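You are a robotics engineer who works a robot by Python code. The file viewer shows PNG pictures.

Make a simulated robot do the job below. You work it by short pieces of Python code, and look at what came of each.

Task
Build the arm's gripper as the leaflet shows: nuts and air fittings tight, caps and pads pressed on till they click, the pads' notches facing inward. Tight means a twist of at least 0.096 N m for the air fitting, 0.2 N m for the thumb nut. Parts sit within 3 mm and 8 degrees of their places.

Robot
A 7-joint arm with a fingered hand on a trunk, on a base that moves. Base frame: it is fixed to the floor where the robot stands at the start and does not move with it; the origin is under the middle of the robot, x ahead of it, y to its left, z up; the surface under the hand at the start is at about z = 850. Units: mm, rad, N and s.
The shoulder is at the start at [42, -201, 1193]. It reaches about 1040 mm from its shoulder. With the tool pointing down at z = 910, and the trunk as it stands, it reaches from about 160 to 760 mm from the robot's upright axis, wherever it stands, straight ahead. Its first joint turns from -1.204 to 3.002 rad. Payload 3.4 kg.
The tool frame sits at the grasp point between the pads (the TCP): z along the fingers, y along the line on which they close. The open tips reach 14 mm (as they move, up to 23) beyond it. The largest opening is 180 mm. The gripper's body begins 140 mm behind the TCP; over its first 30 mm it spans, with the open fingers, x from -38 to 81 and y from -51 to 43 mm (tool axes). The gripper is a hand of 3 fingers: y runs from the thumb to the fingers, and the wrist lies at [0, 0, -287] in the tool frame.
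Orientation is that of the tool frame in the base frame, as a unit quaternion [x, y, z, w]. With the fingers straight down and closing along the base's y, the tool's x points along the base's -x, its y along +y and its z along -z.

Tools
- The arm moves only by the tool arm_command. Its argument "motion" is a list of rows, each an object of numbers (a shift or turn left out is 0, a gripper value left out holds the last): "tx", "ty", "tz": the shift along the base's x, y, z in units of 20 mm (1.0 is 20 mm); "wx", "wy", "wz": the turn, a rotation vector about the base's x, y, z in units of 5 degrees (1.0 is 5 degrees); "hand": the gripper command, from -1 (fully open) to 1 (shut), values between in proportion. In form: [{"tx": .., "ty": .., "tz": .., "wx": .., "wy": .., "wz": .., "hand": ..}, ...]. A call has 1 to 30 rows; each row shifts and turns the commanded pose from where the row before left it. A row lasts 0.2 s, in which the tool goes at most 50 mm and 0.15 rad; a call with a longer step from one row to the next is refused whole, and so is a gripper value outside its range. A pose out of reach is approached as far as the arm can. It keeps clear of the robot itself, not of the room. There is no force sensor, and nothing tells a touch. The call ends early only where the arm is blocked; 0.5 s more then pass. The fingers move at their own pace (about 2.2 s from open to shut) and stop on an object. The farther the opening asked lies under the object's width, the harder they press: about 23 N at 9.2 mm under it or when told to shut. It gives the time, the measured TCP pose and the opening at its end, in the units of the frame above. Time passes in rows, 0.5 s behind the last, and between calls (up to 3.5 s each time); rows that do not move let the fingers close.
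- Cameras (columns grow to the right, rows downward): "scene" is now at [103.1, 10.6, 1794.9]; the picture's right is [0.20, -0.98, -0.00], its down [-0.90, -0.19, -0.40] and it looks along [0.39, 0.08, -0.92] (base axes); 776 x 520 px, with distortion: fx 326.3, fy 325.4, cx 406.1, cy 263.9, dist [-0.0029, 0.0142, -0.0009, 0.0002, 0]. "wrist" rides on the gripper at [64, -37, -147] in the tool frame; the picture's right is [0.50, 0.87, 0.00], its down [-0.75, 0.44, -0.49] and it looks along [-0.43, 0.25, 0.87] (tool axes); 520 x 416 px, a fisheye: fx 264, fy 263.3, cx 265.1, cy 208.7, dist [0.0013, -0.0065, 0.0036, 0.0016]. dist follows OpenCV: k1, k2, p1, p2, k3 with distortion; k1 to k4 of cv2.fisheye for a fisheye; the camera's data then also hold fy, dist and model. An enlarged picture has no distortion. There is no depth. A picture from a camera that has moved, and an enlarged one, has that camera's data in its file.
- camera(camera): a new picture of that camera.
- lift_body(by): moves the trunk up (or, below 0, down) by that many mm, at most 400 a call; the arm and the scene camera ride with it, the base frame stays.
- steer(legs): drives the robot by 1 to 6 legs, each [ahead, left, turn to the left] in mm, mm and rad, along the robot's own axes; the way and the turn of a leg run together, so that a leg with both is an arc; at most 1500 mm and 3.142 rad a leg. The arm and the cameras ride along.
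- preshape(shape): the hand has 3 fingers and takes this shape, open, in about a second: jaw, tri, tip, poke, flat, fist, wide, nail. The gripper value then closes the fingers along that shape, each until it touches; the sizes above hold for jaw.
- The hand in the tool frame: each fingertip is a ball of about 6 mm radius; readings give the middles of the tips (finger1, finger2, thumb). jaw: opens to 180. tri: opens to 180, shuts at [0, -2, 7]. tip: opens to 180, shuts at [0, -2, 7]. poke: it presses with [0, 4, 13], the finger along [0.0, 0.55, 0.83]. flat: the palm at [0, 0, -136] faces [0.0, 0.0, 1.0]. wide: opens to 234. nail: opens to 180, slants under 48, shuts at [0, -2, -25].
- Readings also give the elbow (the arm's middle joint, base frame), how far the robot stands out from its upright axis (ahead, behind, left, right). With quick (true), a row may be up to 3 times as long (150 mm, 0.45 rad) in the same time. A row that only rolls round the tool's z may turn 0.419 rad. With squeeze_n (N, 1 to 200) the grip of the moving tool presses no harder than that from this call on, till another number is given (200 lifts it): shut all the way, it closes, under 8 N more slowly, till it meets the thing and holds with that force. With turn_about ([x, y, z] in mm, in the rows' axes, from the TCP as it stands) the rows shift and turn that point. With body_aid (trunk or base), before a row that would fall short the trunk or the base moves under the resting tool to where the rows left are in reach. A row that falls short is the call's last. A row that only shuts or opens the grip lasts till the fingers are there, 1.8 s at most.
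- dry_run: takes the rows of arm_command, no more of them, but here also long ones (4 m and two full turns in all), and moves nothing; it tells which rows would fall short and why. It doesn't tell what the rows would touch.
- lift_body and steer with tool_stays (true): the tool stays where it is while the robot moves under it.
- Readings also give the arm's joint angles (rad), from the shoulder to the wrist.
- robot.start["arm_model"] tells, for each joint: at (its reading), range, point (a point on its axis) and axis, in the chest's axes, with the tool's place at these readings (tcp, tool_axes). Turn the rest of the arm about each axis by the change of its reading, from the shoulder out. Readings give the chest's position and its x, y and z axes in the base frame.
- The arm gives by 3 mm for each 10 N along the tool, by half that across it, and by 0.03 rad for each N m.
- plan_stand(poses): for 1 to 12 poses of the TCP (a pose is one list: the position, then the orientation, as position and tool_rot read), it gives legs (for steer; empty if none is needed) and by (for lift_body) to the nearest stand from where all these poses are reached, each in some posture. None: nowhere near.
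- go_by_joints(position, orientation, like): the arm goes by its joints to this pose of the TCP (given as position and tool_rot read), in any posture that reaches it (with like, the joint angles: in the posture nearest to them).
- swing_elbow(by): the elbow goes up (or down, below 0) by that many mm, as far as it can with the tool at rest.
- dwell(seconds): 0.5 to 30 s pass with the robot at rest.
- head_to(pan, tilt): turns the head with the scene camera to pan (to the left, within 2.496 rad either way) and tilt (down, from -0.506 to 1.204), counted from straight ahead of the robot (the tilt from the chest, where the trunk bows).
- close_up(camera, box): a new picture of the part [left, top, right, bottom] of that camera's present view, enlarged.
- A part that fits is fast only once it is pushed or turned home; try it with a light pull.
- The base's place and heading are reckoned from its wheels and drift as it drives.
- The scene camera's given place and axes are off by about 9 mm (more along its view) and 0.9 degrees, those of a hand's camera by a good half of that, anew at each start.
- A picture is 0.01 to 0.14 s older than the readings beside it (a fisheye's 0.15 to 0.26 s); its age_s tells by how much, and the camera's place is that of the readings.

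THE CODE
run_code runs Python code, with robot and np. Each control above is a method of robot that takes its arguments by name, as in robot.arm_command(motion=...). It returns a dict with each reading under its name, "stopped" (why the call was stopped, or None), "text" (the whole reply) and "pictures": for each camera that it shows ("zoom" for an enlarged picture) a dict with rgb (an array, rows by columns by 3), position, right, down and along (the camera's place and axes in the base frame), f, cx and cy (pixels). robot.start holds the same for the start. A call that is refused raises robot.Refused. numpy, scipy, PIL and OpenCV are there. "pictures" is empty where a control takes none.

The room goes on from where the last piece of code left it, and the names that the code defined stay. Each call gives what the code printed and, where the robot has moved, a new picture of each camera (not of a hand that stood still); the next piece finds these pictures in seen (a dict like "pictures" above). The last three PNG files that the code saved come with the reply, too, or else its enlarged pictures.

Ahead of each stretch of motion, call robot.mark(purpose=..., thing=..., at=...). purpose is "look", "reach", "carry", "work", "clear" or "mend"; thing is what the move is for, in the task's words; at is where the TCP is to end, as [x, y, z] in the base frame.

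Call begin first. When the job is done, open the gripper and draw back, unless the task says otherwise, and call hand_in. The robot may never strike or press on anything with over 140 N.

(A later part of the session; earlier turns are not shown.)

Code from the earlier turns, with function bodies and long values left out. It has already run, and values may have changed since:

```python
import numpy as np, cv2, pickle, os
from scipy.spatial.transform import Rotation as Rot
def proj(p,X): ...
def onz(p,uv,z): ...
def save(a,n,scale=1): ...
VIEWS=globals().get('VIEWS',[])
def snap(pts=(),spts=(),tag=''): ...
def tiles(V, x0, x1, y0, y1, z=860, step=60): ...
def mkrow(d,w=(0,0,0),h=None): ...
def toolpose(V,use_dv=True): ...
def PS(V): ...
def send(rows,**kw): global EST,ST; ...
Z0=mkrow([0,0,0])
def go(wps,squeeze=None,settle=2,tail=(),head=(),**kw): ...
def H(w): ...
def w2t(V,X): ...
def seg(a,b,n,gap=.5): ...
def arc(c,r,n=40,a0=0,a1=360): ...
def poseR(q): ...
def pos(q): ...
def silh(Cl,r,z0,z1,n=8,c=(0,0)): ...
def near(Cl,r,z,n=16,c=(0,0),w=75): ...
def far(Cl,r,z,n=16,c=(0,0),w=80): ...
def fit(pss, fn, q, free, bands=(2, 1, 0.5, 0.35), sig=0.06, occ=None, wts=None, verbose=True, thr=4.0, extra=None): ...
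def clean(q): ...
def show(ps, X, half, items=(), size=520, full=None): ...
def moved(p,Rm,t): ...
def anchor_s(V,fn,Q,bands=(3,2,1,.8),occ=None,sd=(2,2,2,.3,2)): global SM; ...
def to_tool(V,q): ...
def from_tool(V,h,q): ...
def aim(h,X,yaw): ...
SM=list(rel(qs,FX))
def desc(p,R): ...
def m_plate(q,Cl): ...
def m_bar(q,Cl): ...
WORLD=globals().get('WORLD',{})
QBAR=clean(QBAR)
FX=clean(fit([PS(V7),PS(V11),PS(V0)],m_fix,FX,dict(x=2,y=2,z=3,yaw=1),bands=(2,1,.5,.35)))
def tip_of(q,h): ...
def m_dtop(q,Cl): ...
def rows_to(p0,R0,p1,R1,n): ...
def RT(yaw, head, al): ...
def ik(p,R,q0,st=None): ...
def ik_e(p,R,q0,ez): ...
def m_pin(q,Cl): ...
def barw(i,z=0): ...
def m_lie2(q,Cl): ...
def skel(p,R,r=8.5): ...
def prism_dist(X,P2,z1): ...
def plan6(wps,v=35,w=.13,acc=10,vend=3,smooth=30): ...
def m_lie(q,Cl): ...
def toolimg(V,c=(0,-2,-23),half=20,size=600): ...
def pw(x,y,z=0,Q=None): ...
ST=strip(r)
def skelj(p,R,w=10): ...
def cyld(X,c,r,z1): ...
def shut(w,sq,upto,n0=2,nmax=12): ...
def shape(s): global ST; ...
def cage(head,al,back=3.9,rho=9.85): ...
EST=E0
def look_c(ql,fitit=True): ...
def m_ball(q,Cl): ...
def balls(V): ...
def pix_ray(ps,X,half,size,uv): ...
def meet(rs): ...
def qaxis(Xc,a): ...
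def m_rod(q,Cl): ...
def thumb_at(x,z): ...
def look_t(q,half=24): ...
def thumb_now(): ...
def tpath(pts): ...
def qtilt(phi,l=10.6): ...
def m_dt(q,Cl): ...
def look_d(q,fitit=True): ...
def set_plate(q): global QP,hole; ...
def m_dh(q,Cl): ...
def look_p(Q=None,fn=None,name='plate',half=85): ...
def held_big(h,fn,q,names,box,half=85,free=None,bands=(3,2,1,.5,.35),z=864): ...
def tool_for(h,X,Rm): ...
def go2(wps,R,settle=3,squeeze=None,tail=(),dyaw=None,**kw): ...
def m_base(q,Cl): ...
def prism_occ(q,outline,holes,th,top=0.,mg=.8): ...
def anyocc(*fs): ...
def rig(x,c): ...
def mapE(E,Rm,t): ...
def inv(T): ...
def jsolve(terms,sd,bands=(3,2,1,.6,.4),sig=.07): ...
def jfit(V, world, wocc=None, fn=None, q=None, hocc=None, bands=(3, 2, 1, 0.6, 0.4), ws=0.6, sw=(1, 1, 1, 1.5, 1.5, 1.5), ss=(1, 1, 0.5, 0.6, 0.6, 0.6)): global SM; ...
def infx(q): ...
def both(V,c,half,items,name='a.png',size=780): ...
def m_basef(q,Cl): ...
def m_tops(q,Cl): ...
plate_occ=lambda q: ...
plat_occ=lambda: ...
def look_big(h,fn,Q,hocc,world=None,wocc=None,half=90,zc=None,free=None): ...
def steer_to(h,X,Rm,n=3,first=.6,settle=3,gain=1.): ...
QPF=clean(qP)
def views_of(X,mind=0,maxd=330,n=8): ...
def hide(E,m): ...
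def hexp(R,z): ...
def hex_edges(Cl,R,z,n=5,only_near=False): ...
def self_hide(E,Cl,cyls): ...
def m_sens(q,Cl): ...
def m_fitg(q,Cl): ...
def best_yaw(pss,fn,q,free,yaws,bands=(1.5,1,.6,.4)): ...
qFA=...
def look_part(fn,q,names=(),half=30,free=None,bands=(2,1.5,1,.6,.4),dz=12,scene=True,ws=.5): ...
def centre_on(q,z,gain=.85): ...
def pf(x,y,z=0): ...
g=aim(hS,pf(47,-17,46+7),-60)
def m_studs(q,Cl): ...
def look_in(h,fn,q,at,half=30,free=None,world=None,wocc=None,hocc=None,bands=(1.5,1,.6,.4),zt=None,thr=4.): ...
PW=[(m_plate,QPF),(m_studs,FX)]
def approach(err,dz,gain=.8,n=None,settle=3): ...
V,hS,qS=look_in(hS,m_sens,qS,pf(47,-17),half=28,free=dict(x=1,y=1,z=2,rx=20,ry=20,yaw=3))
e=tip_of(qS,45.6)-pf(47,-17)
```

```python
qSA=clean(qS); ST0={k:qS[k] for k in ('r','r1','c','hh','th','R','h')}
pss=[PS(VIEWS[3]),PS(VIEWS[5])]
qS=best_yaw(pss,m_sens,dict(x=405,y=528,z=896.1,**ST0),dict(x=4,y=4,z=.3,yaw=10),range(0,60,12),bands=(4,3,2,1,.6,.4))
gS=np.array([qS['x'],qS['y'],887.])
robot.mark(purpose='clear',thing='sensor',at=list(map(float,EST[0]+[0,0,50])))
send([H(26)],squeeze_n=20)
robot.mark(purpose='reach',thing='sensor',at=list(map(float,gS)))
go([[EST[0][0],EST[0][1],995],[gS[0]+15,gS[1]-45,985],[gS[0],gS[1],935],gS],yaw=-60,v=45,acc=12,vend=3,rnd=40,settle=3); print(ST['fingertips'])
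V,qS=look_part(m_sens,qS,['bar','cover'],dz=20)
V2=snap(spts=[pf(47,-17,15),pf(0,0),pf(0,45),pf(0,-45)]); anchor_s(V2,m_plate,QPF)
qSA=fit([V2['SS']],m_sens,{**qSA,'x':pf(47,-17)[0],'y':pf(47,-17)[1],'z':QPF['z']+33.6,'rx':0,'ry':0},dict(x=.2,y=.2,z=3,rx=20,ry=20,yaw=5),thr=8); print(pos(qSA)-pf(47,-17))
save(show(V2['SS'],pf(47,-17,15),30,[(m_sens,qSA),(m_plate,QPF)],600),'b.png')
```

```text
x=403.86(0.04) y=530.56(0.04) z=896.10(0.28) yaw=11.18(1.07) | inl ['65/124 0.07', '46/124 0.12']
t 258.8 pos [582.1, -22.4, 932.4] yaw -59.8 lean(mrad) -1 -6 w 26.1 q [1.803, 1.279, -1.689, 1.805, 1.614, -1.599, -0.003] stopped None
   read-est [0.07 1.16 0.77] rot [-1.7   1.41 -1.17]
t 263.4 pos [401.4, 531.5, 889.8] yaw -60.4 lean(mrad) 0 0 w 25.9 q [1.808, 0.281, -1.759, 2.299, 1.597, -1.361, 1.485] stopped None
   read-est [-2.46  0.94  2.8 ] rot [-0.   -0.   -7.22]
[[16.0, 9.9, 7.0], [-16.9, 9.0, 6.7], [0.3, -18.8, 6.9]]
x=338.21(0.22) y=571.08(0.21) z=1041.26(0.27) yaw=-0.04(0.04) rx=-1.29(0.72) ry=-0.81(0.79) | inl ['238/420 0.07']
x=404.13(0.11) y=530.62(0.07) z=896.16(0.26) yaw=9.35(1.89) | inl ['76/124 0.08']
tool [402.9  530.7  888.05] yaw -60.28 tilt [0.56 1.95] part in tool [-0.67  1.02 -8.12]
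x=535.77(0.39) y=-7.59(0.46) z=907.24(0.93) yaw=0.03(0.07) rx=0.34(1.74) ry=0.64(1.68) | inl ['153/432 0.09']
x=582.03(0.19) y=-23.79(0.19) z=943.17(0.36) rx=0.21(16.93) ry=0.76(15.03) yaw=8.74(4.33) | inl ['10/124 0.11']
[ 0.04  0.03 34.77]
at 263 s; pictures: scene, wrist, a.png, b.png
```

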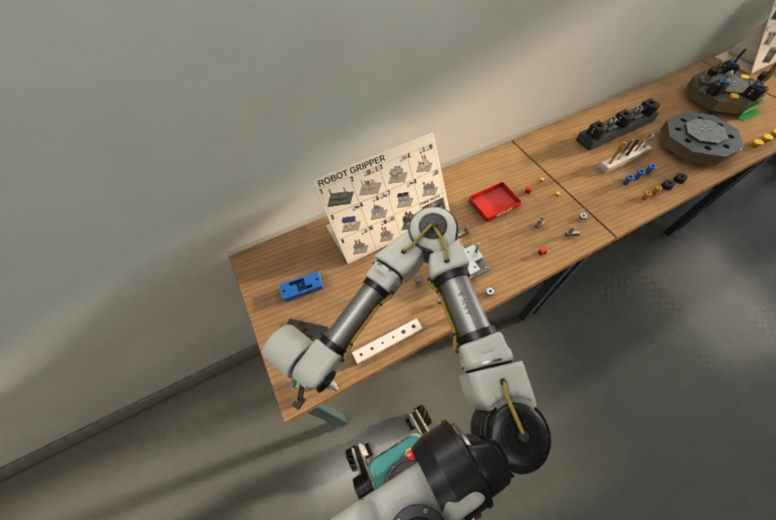

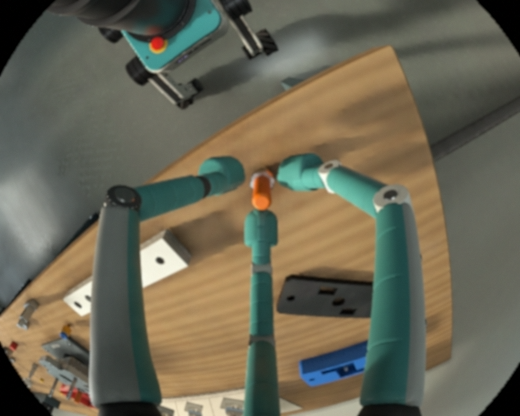

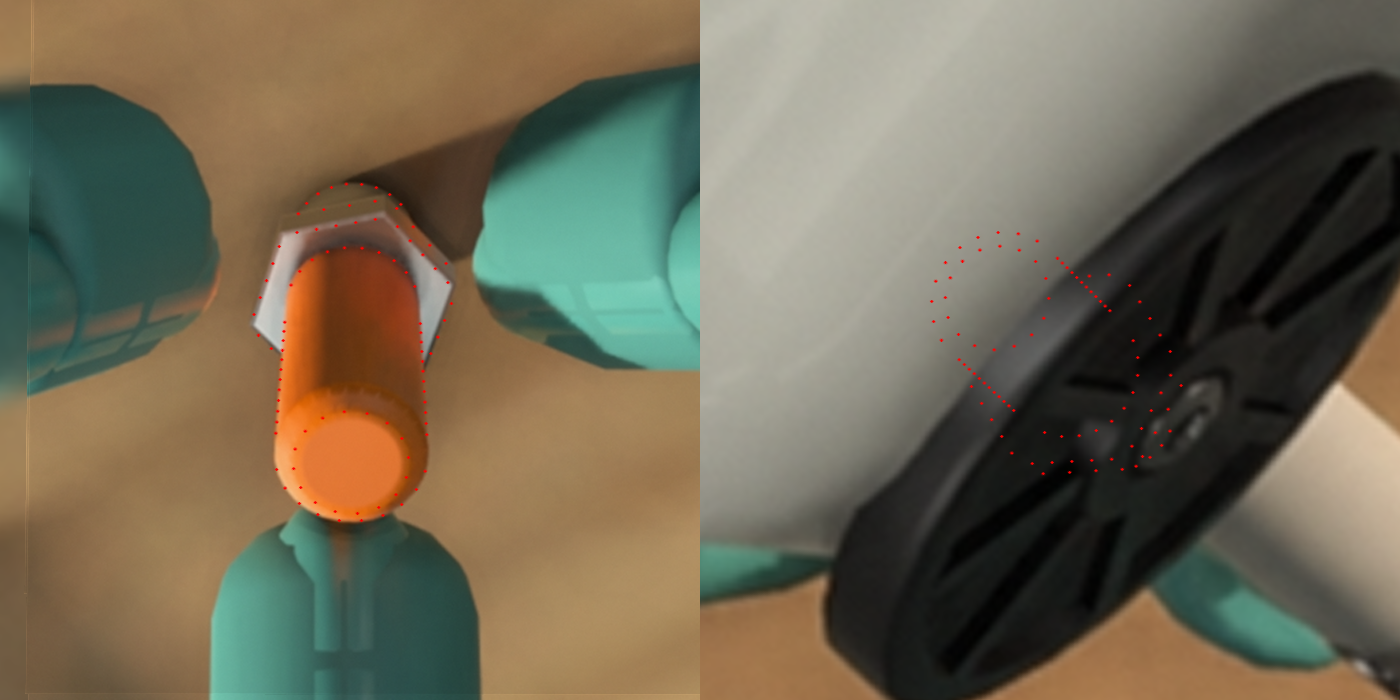

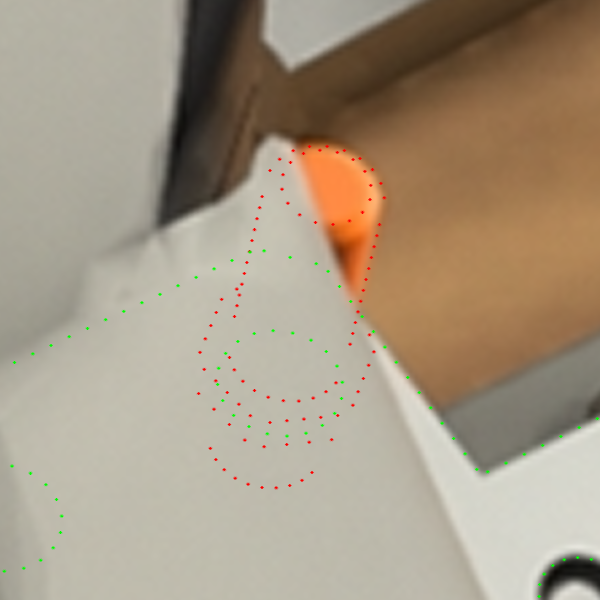

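```python
robot.mark(purpose='reach',thing='sensor',at=[qS['x'],qS['y'],886.])
send(centre_on(qS,886.3)+[H(6),Z0,Z0,Z0],squeeze_n=5); print(ST['fingertips'])
hS=(np.array([0,0,EST[0][2]-qS['z']]),EST[1].inv().as_matrix()@poseR(qS))
g=aim(hS,pf(47,17,46+6),-60); print(g)
robot.mark(purpose='carry',thing='sensor',at=list(map(float,g-[0,0,18])))
go([[EST[0][0],EST[0][1],930],[588,130,982],[g[0],g[1]+3,982],g],yaw=-60,v=40,acc=9,vend=3,rnd=35,settle=3); print(ST['fingertips'])
V,hS,qS=look_in(hS,m_sens,qS,pf(47,17),half=40); e=tip_of(qS,45.6)-pf(47,17); print('foot',e)
```

```text
t 266.2 pos [402.2, 531.6, 886.4] yaw -60.4 lean(mrad) 0 0 w 10.9 q [1.805, 0.279, -1.763, 2.297, 1.59, -1.36, 1.485] stopped None
   read-est [-1.75  0.97  0.1 ] rot [-0.56 -1.95 -2.33]
[[9.1, 4.9, 7.1], [-8.4, 5.1, 7.0], [0.4, -10.6, 5.4]]
[581.92  10.17 950.54]
t 271.3 pos [582.0, 10.3, 949.4] yaw -59.8 lean(mrad) 5 4 w 9.9 q [1.913, 1.253, -1.77, 1.857, 1.662, -1.599, 0.072] stopped None
   read-est [ 0.08  0.13 -1.14] rot [ 4.19 -4.73  2.71]
[[8.3, 3.7, 6.8], [-8.9, 4.3, 6.7], [0.0, -11.9, 7.6]]
 inl ['257/332 0.08', '278/386 0.09'] x [ 1.03  0.78 -0.53  0.37 -0.56 -0.28] sd [0.23 0.23 0.13 1.18 1.12 0.59] scene [ 0.23 -0.21 -0.05  0.09 -0.02 -0.03]
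tool [582.13   9.11 949.25] yaw -59.69 tilt [ 3.52 -6.3 ] vs est [ 0.21 -1.06 -1.29]
x=580.94(0.30) y=7.88(0.21) z=959.05(0.61) rx=7.82(4.44) ry=7.49(4.40) yaw=7.22(3.43) | inl ['31/124 0.07', '14/124 0.09']
in tool [-0.46 -1.58 -9.82] was [ 0.    0.   -9.86]
foot [-1.32 -1.93  5.05]
at 271 s; pictures: scene, wrist, a.png
```

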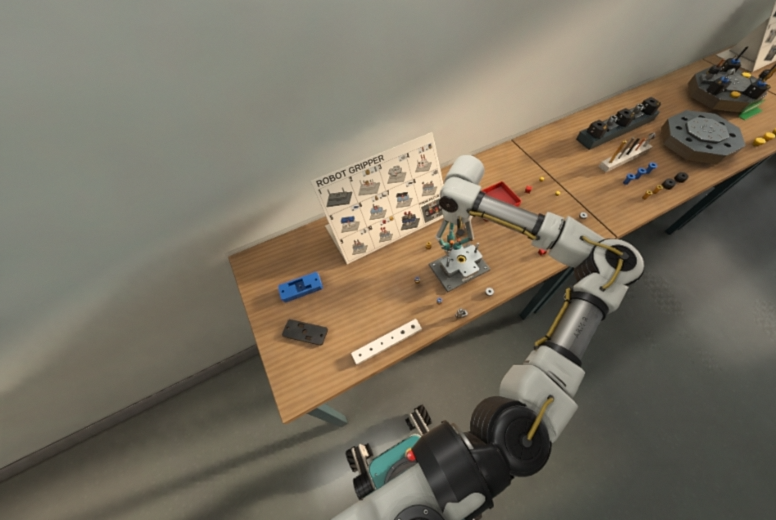

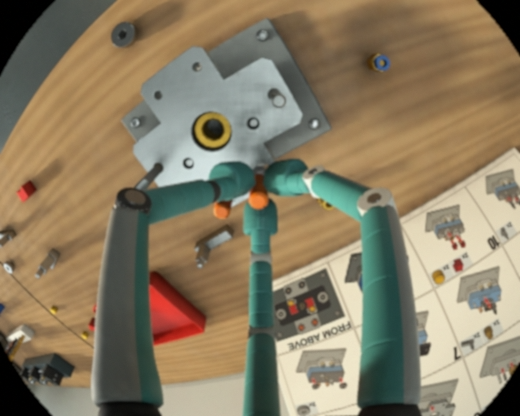

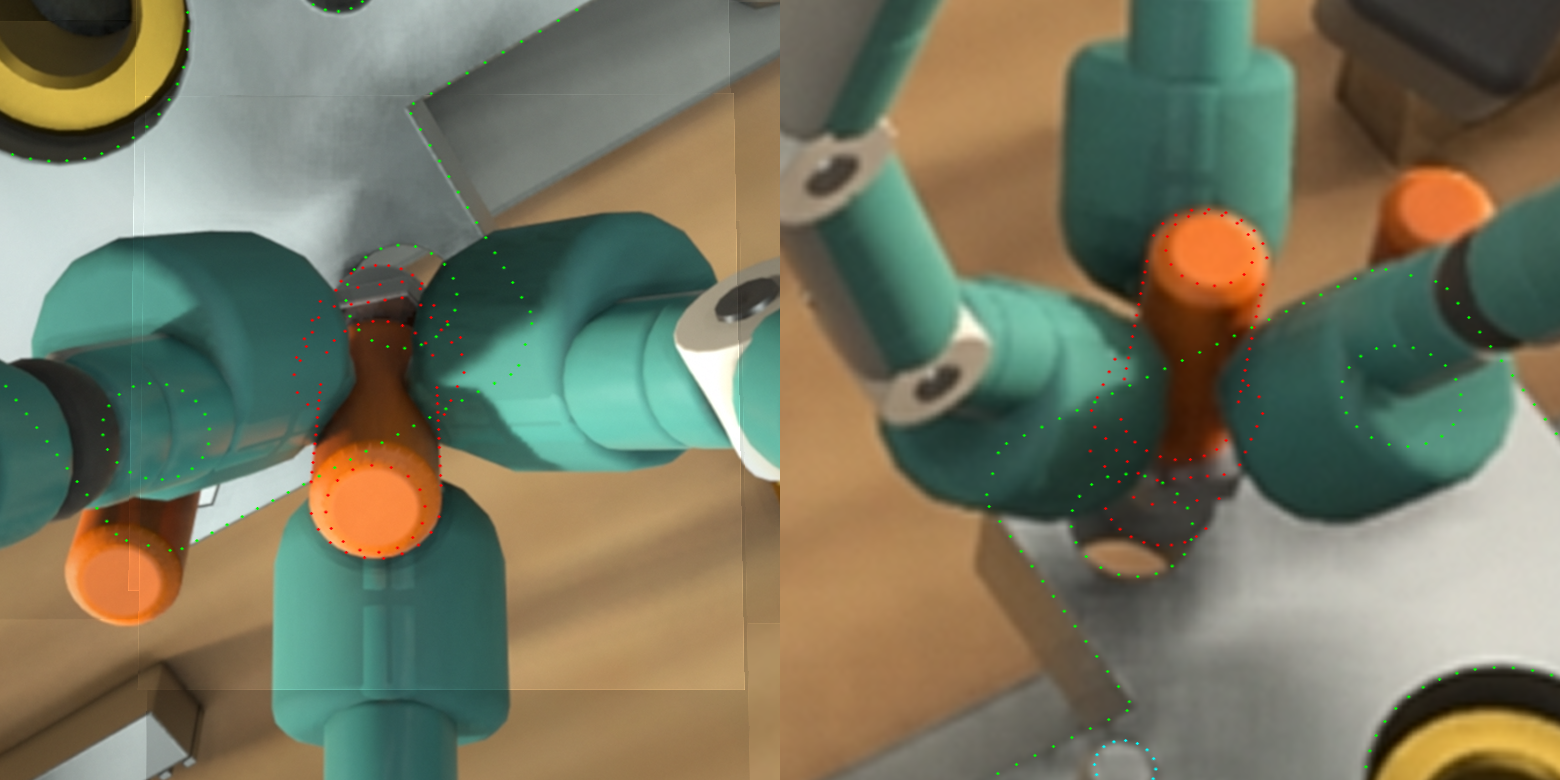

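```python
approach(e,-(e[2]-1.8),gain=.85)
V,hS,qS=look_in(hS,m_sens,qS,pf(47,17),half=32,free=dict(x=1,y=1,z=.4,rx=10,ry=10,yaw=3)); e=tip_of(qS,45.6)-pf(47,17); print('foot',e)
if np.hypot(*e[:2])<.9:
    send([mkrow([-e[0]*.6,-e[1]*.6,-1.2])]+[mkrow([0,0,-z*(e[2]+10.8)/12]) for z in (2,2.5,3,2.7,1.8)]+[Z0]*3)
    V,hS,qS=look_in(hS,m_sens,qS,pf(47,17),half=28,free=dict(x=1,y=1,z=2,rx=20,ry=20,yaw=3)); e=tip_of(qS,45.6)-pf(47,17); print('foot',e)
```

```text
t 272.4 pos [583.6, 10.9, 944.8] yaw -59.8 lean(mrad) 5 4 w 9.7 q [1.906, 1.251, -1.772, 1.859, 1.658, -1.59, 0.075] stopped None
   read-est [ 0.34  0.14 -1.2 ] rot [ 0.7   1.59 -2.67]
 inl ['269/330 0.08', '267/387 0.09'] x [ 1.17 -0.09 -1.09 -0.1  -0.47  0.89] sd [0.24 0.22 0.12 1.13 1.16 0.59] scene [-0.01  0.02 -0.08  0.09 -0.01 -0.04]
tool [583.27  10.78 945.07] yaw -59.74 tilt [ 4.84 -3.73] vs est [ 0.02  0.02 -0.92]
x=582.13(0.19) y=9.51(0.14) z=954.86(0.35) rx=10.49(4.04) ry=9.30(3.73) yaw=7.64(2.10) | inl ['31/124 0.07', '19/124 0.12']
in tool [-0.49 -1.57 -9.79] was [-0.46 -1.58 -9.82]
foot [-0.22 -0.18  0.86]
t 274.3 pos [582.5, 12.5, 932.3] yaw -59.8 lean(mrad) 5 4 w 9.3 q [1.883, 1.251, -1.777, 1.859, 1.644, -1.566, 0.075] stopped None
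   read-est [-0.9   1.61  0.08] rot [-0.63 -0.98 -1.76]
 inl ['271/321 0.08', '262/376 0.09'] x [-0.14 -0.74 -0.88  0.4   0.01 -0.32] sd [0.22 0.2  0.12 1.14 1.14 0.63] scene [ 0.12 -0.04 -0.01  0.1  -0.03 -0.06]
tool [583.89  11.02 933.25] yaw -59.72 tilt [ 3.98 -5.92] vs est [0.48 0.14 1.04]
x=582.65(0.35) y=9.94(0.25) z=942.77(0.71) rx=9.80(9.14) ry=5.77(6.33) yaw=6.89(1.83) | inl ['35/124 0.06', '20/124 0.12']
in tool [-0.31 -1.55 -9.52] was [-0.49 -1.57 -9.79]
foot [  0.46   0.21 -11.23]
at 274 s; pictures: scene, wrist, a.png
```

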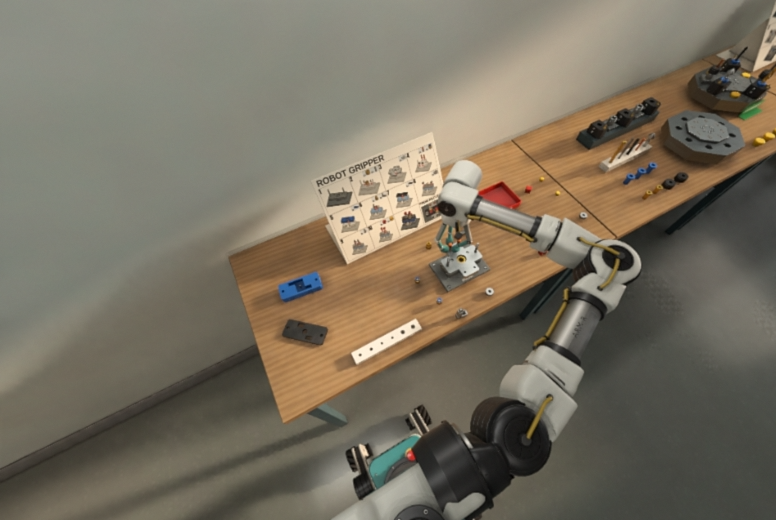

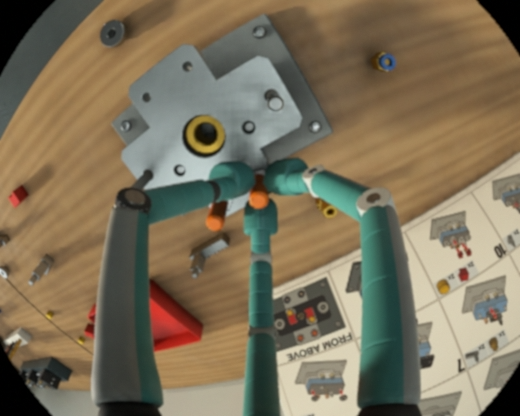

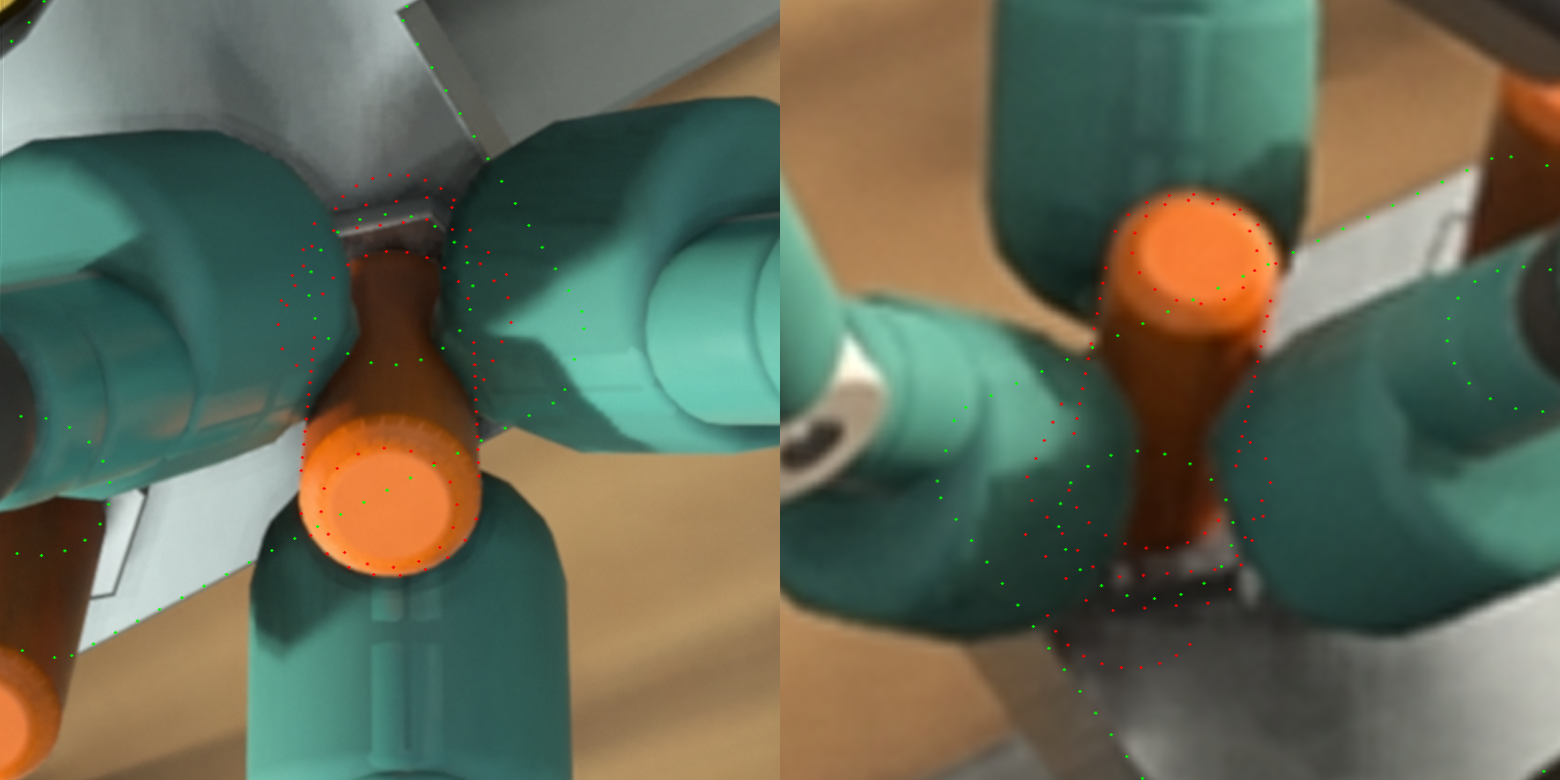

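```python
qSB=clean(qS); qF=clean(qFA); YF=qF['yaw']
gF=np.array([qF['x'],qF['y'],875.5])
robot.mark(purpose='clear',thing='sensor',at=list(map(float,EST[0]+[0,0,50])))
send([H(29)],squeeze_n=20)
robot.mark(purpose='reach',thing='air fitting',at=list(map(float,gF)))
go([[EST[0][0],EST[0][1],992],[gF[0]+2,gF[1]-3,985],gF],yaw=YF,v=40,acc=12,vend=3,rnd=40,ywin=(.17,.85),settle=3); print(ST['fingertips'])
WORLD['plate']=(m_plate,QPF)
V,qF=look_part(m_fitg,qF,['plate','bar'],dz=10,half=22)
```

```text
t 275.7 pos [583.8, 12.8, 931.6] yaw -59.8 lean(mrad) 5 4 w 29.5 q [1.881, 1.251, -1.777, 1.861, 1.642, -1.566, 0.075] stopped None
   read-est [-0.09  1.78 -1.65] rot [ 0.24  1.2  -2.13]
t 280.1 pos [551.8, 146.8, 876.3] yaw 48.8 lean(mrad) 0 0 w 29.5 q [1.785, 1.145, -1.805, 2.126, 1.559, -1.454, -1.445] stopped None
   read-est [-2.43  1.61  0.8 ] rot [0.   0.   2.58]
[[18.2, 9.6, 6.9], [-17.7, 9.7, 7.1], [0.4, -20.9, 7.0]]
x=532.58(0.19) y=71.53(0.16) z=1027.06(0.20) yaw=-0.05(0.05) rx=0.70(1.14) ry=0.80(1.34) | inl ['71/576 0.08']
x=554.48(0.07) y=146.24(0.15) z=878.34(0.28) yaw=44.51(1.95) | inl ['59/96 0.10']
tool [552.95 145.55 875.84] yaw 48.80 tilt [-2.35 -0.51] part in tool [-1.52 -0.7  -2.5 ]
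at 280 s; pictures: scene, wrist, a.png
```

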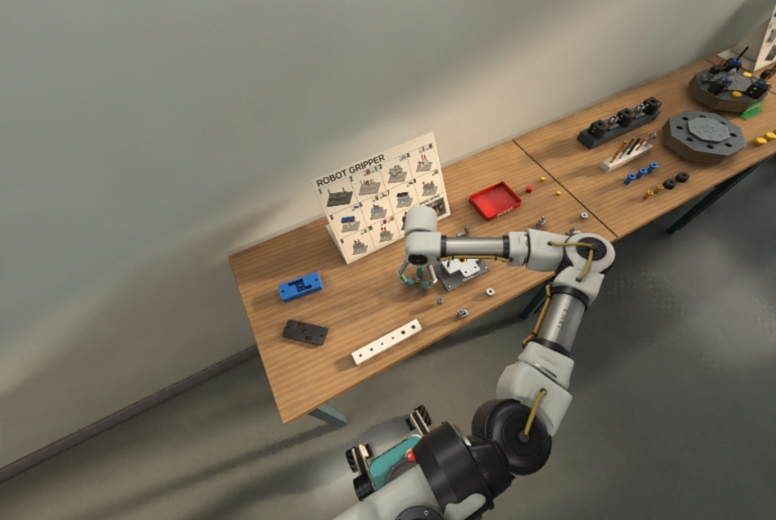

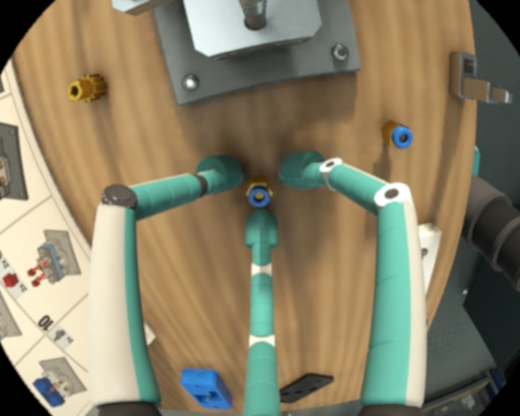

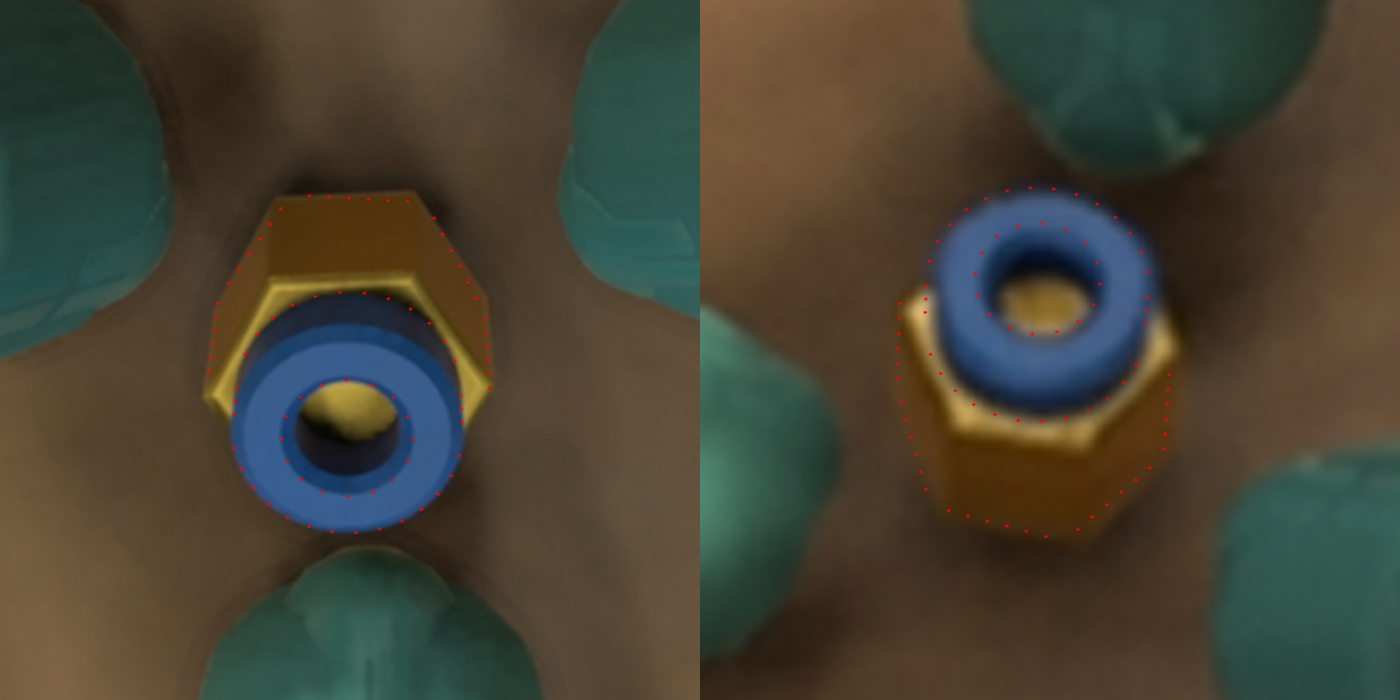

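```python
qF=fit([PS(V)],m_fitg,{**clean(qF),'yaw':50,'R':9.05,'h2':19.7},dict(x=1,y=1,yaw=5,R=.3,h2=.5,h1=.3,r=.1,ri=.1),bands=(.6,.4)); print(to_tool(V,qF)[0])
robot.mark(purpose='reach',thing='air fitting',at=[qF['x'],qF['y'],874.])
send(centre_on(qF,874.3,gain=.9)+[H(8),Z0,Z0,Z0],squeeze_n=5); print(ST['fingertips'])
hF=(np.array([0,0,EST[0][2]-qF['z']]),EST[1].inv().as_matrix()@poseR(qF))
HF=pf(-47,-18); g=aim(hF,HF+[0,0,27.8+6],105); print(g)
robot.mark(purpose='carry',thing='air fitting',at=list(map(float,g-[0,0,12])))
go([[EST[0][0],EST[0][1],915],[480,75,975],[g[0]-1,g[1]+3,972],g],yaw=105,v=32,acc=9,vend=3,rnd=30,ywin=(.1,.8),settle=3); print(ST['fingertips'])
V,hF,qF=look_in(hF,m_fitg,qF,HF,half=26); e=tip_of(qF,27.8)-HF; print('foot',e)
```

```text
x=554.47(0.04) y=146.23(0.07) yaw=50.55(1.09) R=9.07(0.05) h2=19.40(0.25) h1=6.05(0.26) r=6.96(0.05) ri=3.91(0.07) | inl ['73/96 0.06']
[-1.51 -0.7  -2.5 ]
t 282.3 pos [552.5, 147.1, 873.0] yaw 48.8 lean(mrad) 0 0 w 17.6 q [1.78, 1.14, -1.806, 2.121, 1.555, -1.45, -1.443] stopped None
   read-est [-1.82  0.94 -1.3 ] rot [ 2.36  0.51 -0.49]
[[11.5, 6.0, 7.0], [-11.2, 7.4, 7.5], [0.0, -13.9, 6.3]]
[487.99 -25.01 938.16]
t 286.0 pos [487.9, -25.3, 938.9] yaw 104.6 lean(mrad) 4 2 w 7.6 q [1.815, 1.515, -1.653, 2.091, 1.62, -1.644, -2.817] stopped None
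   read-est [-0.09 -0.29  0.74] rot [ 1.96 -4.02 -6.42]
[[8.7, 4.3, 7.1], [-8.8, 5.2, 6.8], [0.2, -9.5, 7.0]]
 inl ['236/304 0.09', '230/345 0.09'] x [ 0.79 -0.74 -0.74 -0.72  0.22 -0.25] sd [0.24 0.21 0.16 1.2  1.15 0.61] scene [-0.03  0.1  -0.01  0.04 -0.02 -0.07]
tool [489.24 -25.8  937.64] yaw 104.60 tilt [ 2.38 -2.66] vs est [ 1.25 -0.79 -0.52]
x=488.78(0.14) y=-26.60(0.15) z=941.95(0.35) rx=-0.66(18.62) ry=3.55(15.87) yaw=107.07(9.15) | inl ['12/96 0.07', '2/96 0.03']
in tool [ 0.65  0.63 -4.31] was [ 0.    0.   -4.04]
foot [ 0.69 -1.6   5.74]
at 286 s; pictures: scene, wrist, a.png
```

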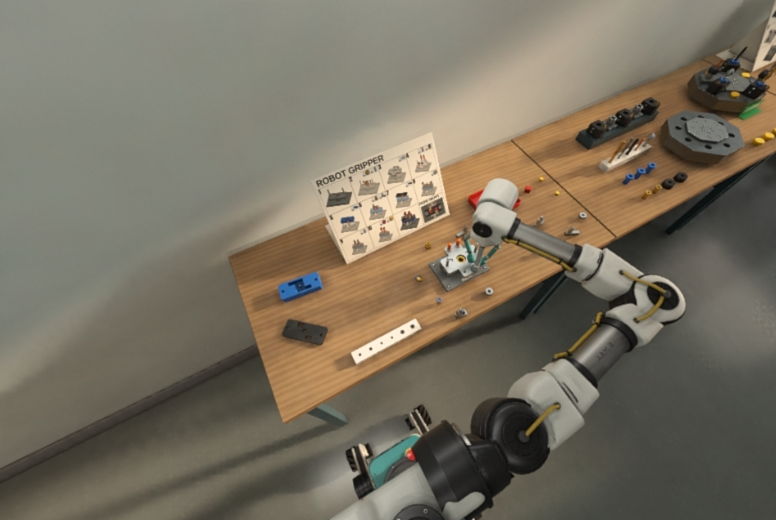

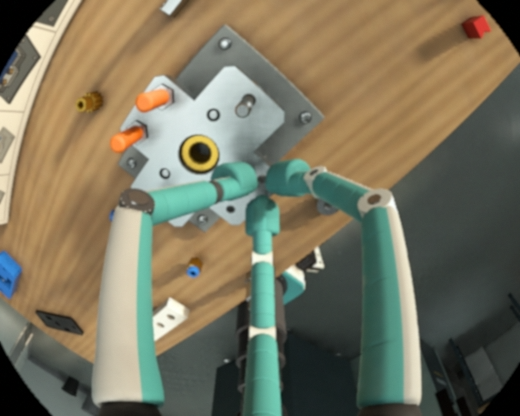

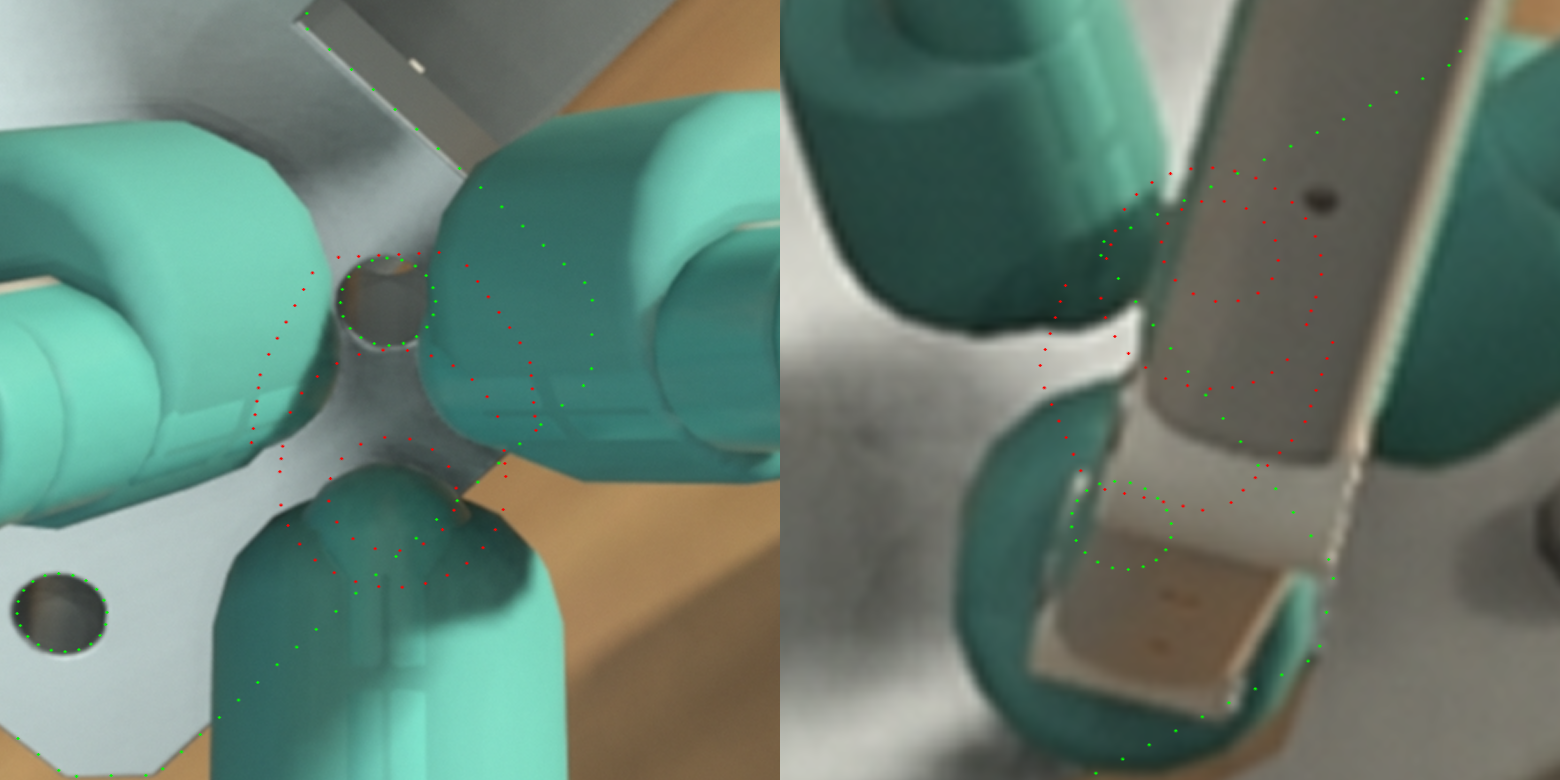

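```python
c=np.array([554,146,860.]); V2=snap(pts=[c,c+[10,10,0]],spts=[c]); V2['dv']=V['dv']; V2['SS']=[moved(p,*SM) for p in V2['sz']]
both(V2,c,40,[(m_fitg,qFA)])
```

```text
at 286 s; pictures: a.png
```

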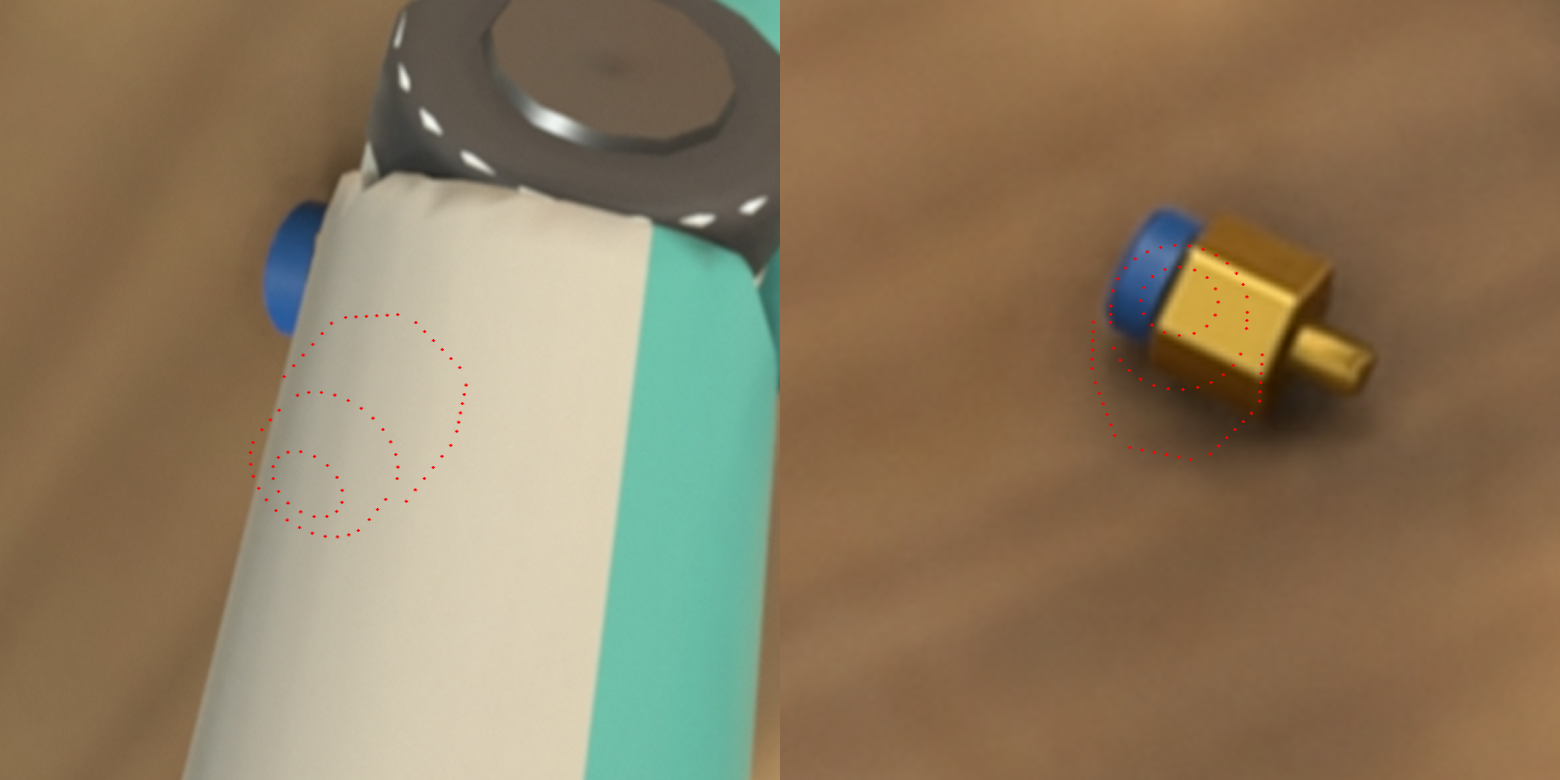

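```python
src='''
def prism_edges(P2,z0,z1,Cl,n=5,nv=6,gap=.9):
    # visible edges of a convex upright prism
    P2=np.array(P2,float)[:,:2]; k=len(P2); c=P2.mean(0); vis=[]
    for i in range(k):
        a,b=P2[i],P2[(i+1)%k]; nr=np.array([b[1]-a[1],a[0]-b[0]]); nr/=np.linalg.norm(nr); nr*=np.sign(nr@(a-c)); d=Cl-np.r_[a,(z0+z1)/2]; vis.append(nr@d[:2]/np.linalg.norm(d)>.08)
    out=[]
    for i in range(k):
        a,b=P2[i],P2[(i+1)%k]
        out.append(hide(seg(np.r_[a,z1],np.r_[b,z1],n,gap),np.full(n,not(vis[i] or Cl[2]>z1))))
        out.append(hide(seg(np.r_[a,z0],np.r_[b,z0],n,gap),np.full(n,not(vis[i] or Cl[2]<z0))))
        out.append(hide(seg(np.r_[a,z0],np.r_[a,z1],nv,gap),np.full(nv,not(vis[i] or vis[i-1]))))
    return np.vstack(out)
def ray_in_cyl(X,Cl,r,z0,z1,c=(0,0)):
    d=Cl-X; d/=np.linalg.norm(d,axis=1,keepdims=True); t=np.arange(1.,45,.7); Y=X[:,None]+t[None,:,None]*d[:,None]
    return ((np.hypot(Y[...,0]-c[0],Y[...,1]-c[1])<r)&(Y[...,2]>z0)&(Y[...,2]<z1)).any(1)
def m_fit3(q,Cl):
    h1,h2,h=q['h1'],q['h2'],q.get('h',27.8); rs=q.get('rs',3.); up=Cl[2]>0
    E=np.vstack([hide(arc((0,0,0),q['ri'],16),np.full(16,not up)),far(Cl,q['r'],-q['c'],14,w=85) if up else near(Cl,q['r'],-q['c'],14,w=85),silh(Cl,q['r'],-h1+.8,-1.4,4),
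        prism_edges(hexp(q['R'],0),-h2,-h1,Cl,4,6),silh(Cl,rs,-h+1.3,-h2-1,6),near(Cl,rs,-h+.8,6) if Cl[2]>-h else far(Cl,rs,-h+.8,6)])
    X=E[:,:3]; return hide(E,ray_in_cyl(X,Cl,q['R']*.866-.1,-h2+.1,-h1-.1)|ray_in_cyl(X,Cl,q['r']-.3,-h1,-.5)|ray_in_cyl(X,Cl,rs-.3,-h+.5,-h2))
def lieq(q,X,head,roll=0,tilt=0):
    # z of the part points toward azimuth head, raised by tilt; roll 0: a flat lies down
    h,t=np.radians([head,tilt]); z=np.array([np.cos(h)*np.cos(t),np.sin(h)*np.cos(t),np.sin(t)]); x=np.array([-np.sin(h),np.cos(h),0]); R=np.c_[x,np.cross(z,x),z]@Rot.from_euler('z',roll,degrees=True).as_matrix()
    return X,R
def m_wrap(fn,base):
    # a model whose own pose is given by head, roll, tilt about q's x,y,z
    def f(q,Cl):
        X,R=lieq(q,np.zeros(3),q['head'],q['roll'],q['tilt']); o=R[:,2]*q.get('a',0); E=fn({**base,**{k:q[k] for k in base if k in q and k not in ('x','y','z','yaw','rx','ry')}},(Cl-o)@R); return np.c_[o+E[:,:3]@R.T,E[:,3:6]@R.T]
    return f
'''
open('lib17.py','w').write(src); exec(src)
FT=dict(r=6.96,ri=3.91,c=.87,h1=6.05,h2=19.4,R=9.07,h=27.8,rs=3.)
m_fl=m_wrap(m_fit3,FT); SS=V2['SS']
A_=onz(SS[0],proj(SS[0],c),858.4)
def on_plane(ps,X,half,size,uv,z): C,d=pix_ray(ps,X,half,size,uv); return C+d*(z-C[2])/d[2]
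tipP=on_plane(SS,c,40,780,(1362-780,372),858.4); topP=on_plane(SS,c,40,780,(1135-780,266),858.4); print(tipP,topP,np.linalg.norm(tipP-topP))
ax=(topP-tipP)/np.linalg.norm(topP-tipP); P0=tipP+ax*19.3
qL=dict(x=P0[0],y=P0[1],z=858.4,yaw=0,head=np.degrees(np.arctan2(ax[1],ax[0])),roll=0,tilt=0,a=8.5,h=27.8,rs=3.)
qL=fit([SS],m_fl,qL,dict(x=2,y=2,z=.2,head=8,roll=10,tilt=1,h=1,rs=.3),bands=(1.5,1,.6),thr=8)
save(show(SS,pos(qL),22,[(m_fl,qL)],700),'a.png')
```

```text
[546.88 127.23 858.4 ] [568.96 141.57 858.4 ] 26.32755047749322
x=562.35(0.12) y=137.34(0.09) z=858.40(0.20) head=29.76(0.54) roll=-1.87(1.54) tilt=-0.15(0.66) h=27.30(0.24) rs=2.89(0.16) | inl ['33/140 0.09']
at 286 s; pictures: a.png
```

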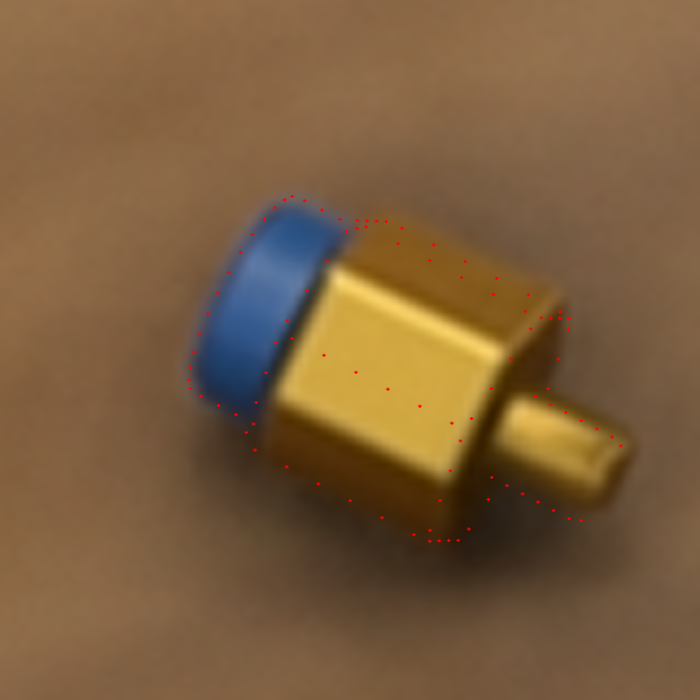

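```python
res=[]
for r0 in (15,25,35,45):
    q_=fit([SS],m_fl,{**clean(qL),'roll':r0,'head':32},dict(x=2,y=2,z=.05,head=8,roll=10,tilt=3,h=1,rs=.3),bands=(1.5,1,.6),thr=8); res.append(q_)
qL=max(res,key=lambda q:q['_pts'][0][1].sum())
q2=fit([SS,PS(V2)],m_fl,clean(qL),dict(x=2,y=2,z=2,head=8,roll=10,tilt=3),bands=(1.5,1,.6),thr=8)
both(V2,pos(qL),22,[(m_fl,qL),(m_fl,q2)],size=700)
```

```text
x=562.32(0.08) y=137.43(0.08) z=858.40(0.05) head=30.65(0.67) roll=23.39(0.90) tilt=0.09(0.60) h=27.58(0.25) rs=2.72(0.20) | inl ['41/140 0.09']
x=562.32(0.08) y=137.43(0.08) z=858.40(0.05) head=30.62(0.68) roll=23.49(0.88) tilt=0.00(0.60) h=27.31(1.00) rs=2.72(0.20) | inl ['40/140 0.09']
x=562.25(0.09) y=137.58(0.09) z=858.40(0.05) head=31.66(0.58) roll=34.81(0.70) tilt=-0.38(0.69) h=27.77(0.24) rs=2.68(0.18) | inl ['42/140 0.08']
x=562.28(0.10) y=137.28(0.08) z=858.40(0.05) head=31.25(0.59) roll=47.40(2.39) tilt=-1.82(0.81) h=27.99(0.26) rs=2.91(0.30) | inl ['32/140 0.09']
x=562.35(0.08) y=137.53(0.07) z=858.37(0.14) head=31.45(0.48) roll=34.49(0.69) tilt=-0.10(0.63) | inl ['43/140 0.09', '9/140 0.07']
at 286 s; pictures: a.png
```

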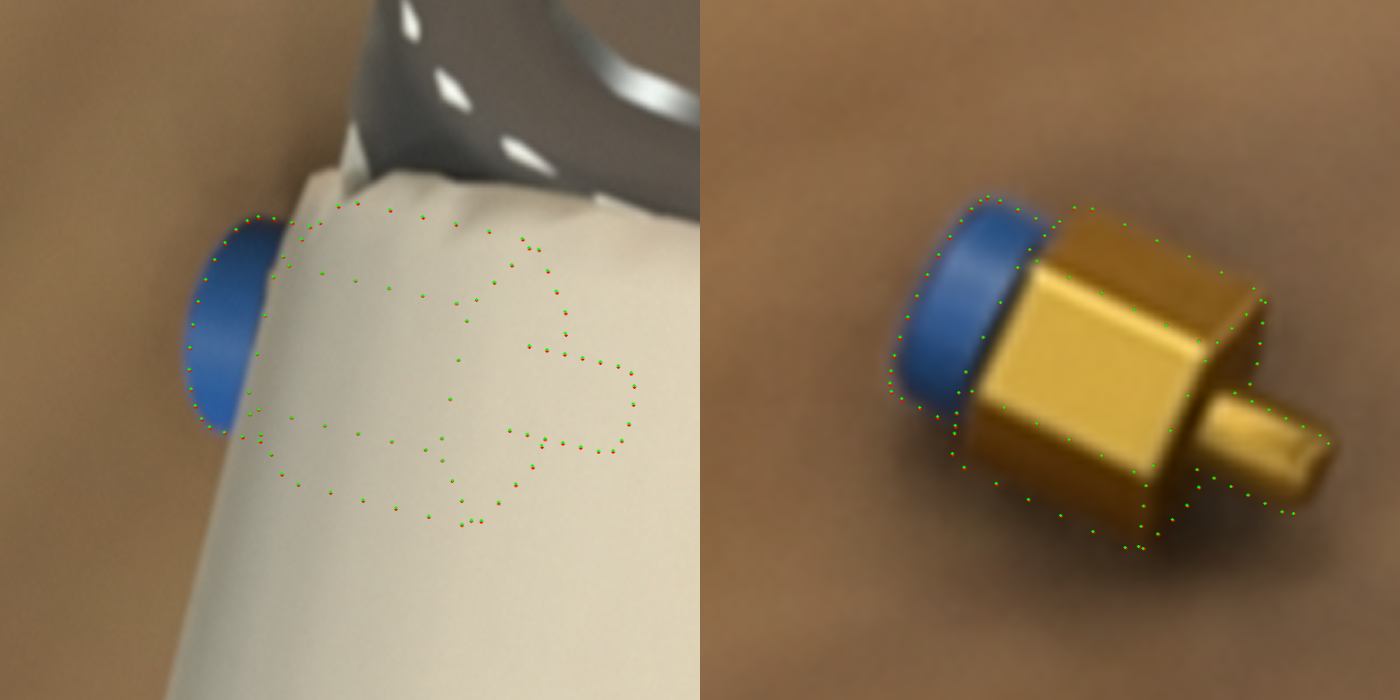

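```python
qL=clean(q2); YL=qL['head']+90
hLp=(np.array([0,8.4,7.]),None); g=aim(hLp,pos(qL),YL); print(g,YL)
robot.mark(purpose='mend',thing='air fitting',at=list(map(float,g)))
go([[EST[0][0],EST[0][1],985],[g[0]-2,g[1]-5,982],g+[0,0,3]],yaw=YL,v=38,acc=11,vend=3,rnd=35,width=36,hat=.15,squeeze=20,settle=3); print(ST['fingertips'])
def look_l(q,free,half=26,bands=(1.5,1,.6,.4)):
    c=pos(q); V=snap(pts=[c,c+[8,8,0],c-[8,8,0]],spts=[c,pf(0,0),pf(0,45),barw(5),barw(3)]); tiles(V,475,595,-10,80,z=880,step=70); tiles(V,400,445,210,340,z=866,step=70)
    jfit(V,[(m_plate,QPF),(m_basef,FX),(m_bar,QBAR)],anyocc(plate_occ(QPF),plat_occ())); print('tool',desc(*toolpose(V)))
    q=fit([PS(V),V['SS']],m_fl,clean(q),free,bands=bands,wts=[1,.6]); print('pinch point in tool',w2t(V,pos(q))); both(V,pos(q),half,[(m_fl,q)]); return V,q
V,qL=look_l(qL,dict(x=2,y=2,z=1,head=8,roll=10,tilt=3,rs=.3,h=.5))
```

```text
[569.51 141.91 865.37] 121.45421770600575
t 289.2 pos [568.7, 144.5, 868.4] yaw 121.4 lean(mrad) -7 -1 w 35.9 q [1.724, 1.112, -1.77, 2.058, 1.543, -1.449, -2.744] stopped None
   read-est [-0.81  2.59  0.03] rot [-0.56  7.19 -0.35]
[[21.1, 12.6, 7.8], [-21.1, 12.1, 6.9], [0.5, -25.6, 7.1]]
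 inl ['312/361 0.09', '354/534 0.10'] x [ 1.51  0.11 -0.31 -1.11 -0.22  1.22] sd [0.11 0.09 0.13 0.38 0.84 0.32] scene [ 0.28 -0.37 -0.64 -0.08 -0.06  0.31]
tool [568.49 143.21 867.19] yaw 121.63 tilt [-1.32  5.51]
x=561.43(0.12) y=137.08(0.06) z=857.79(0.24) head=32.55(0.34) roll=27.44(0.62) tilt=0.13(0.62) rs=2.99(0.08) h=27.71(0.15) | inl ['72/140 0.07', '8/140 0.10']
pinch point in tool [1.53 9.18 9.45]
at 289 s; pictures: scene, wrist, a.png
```

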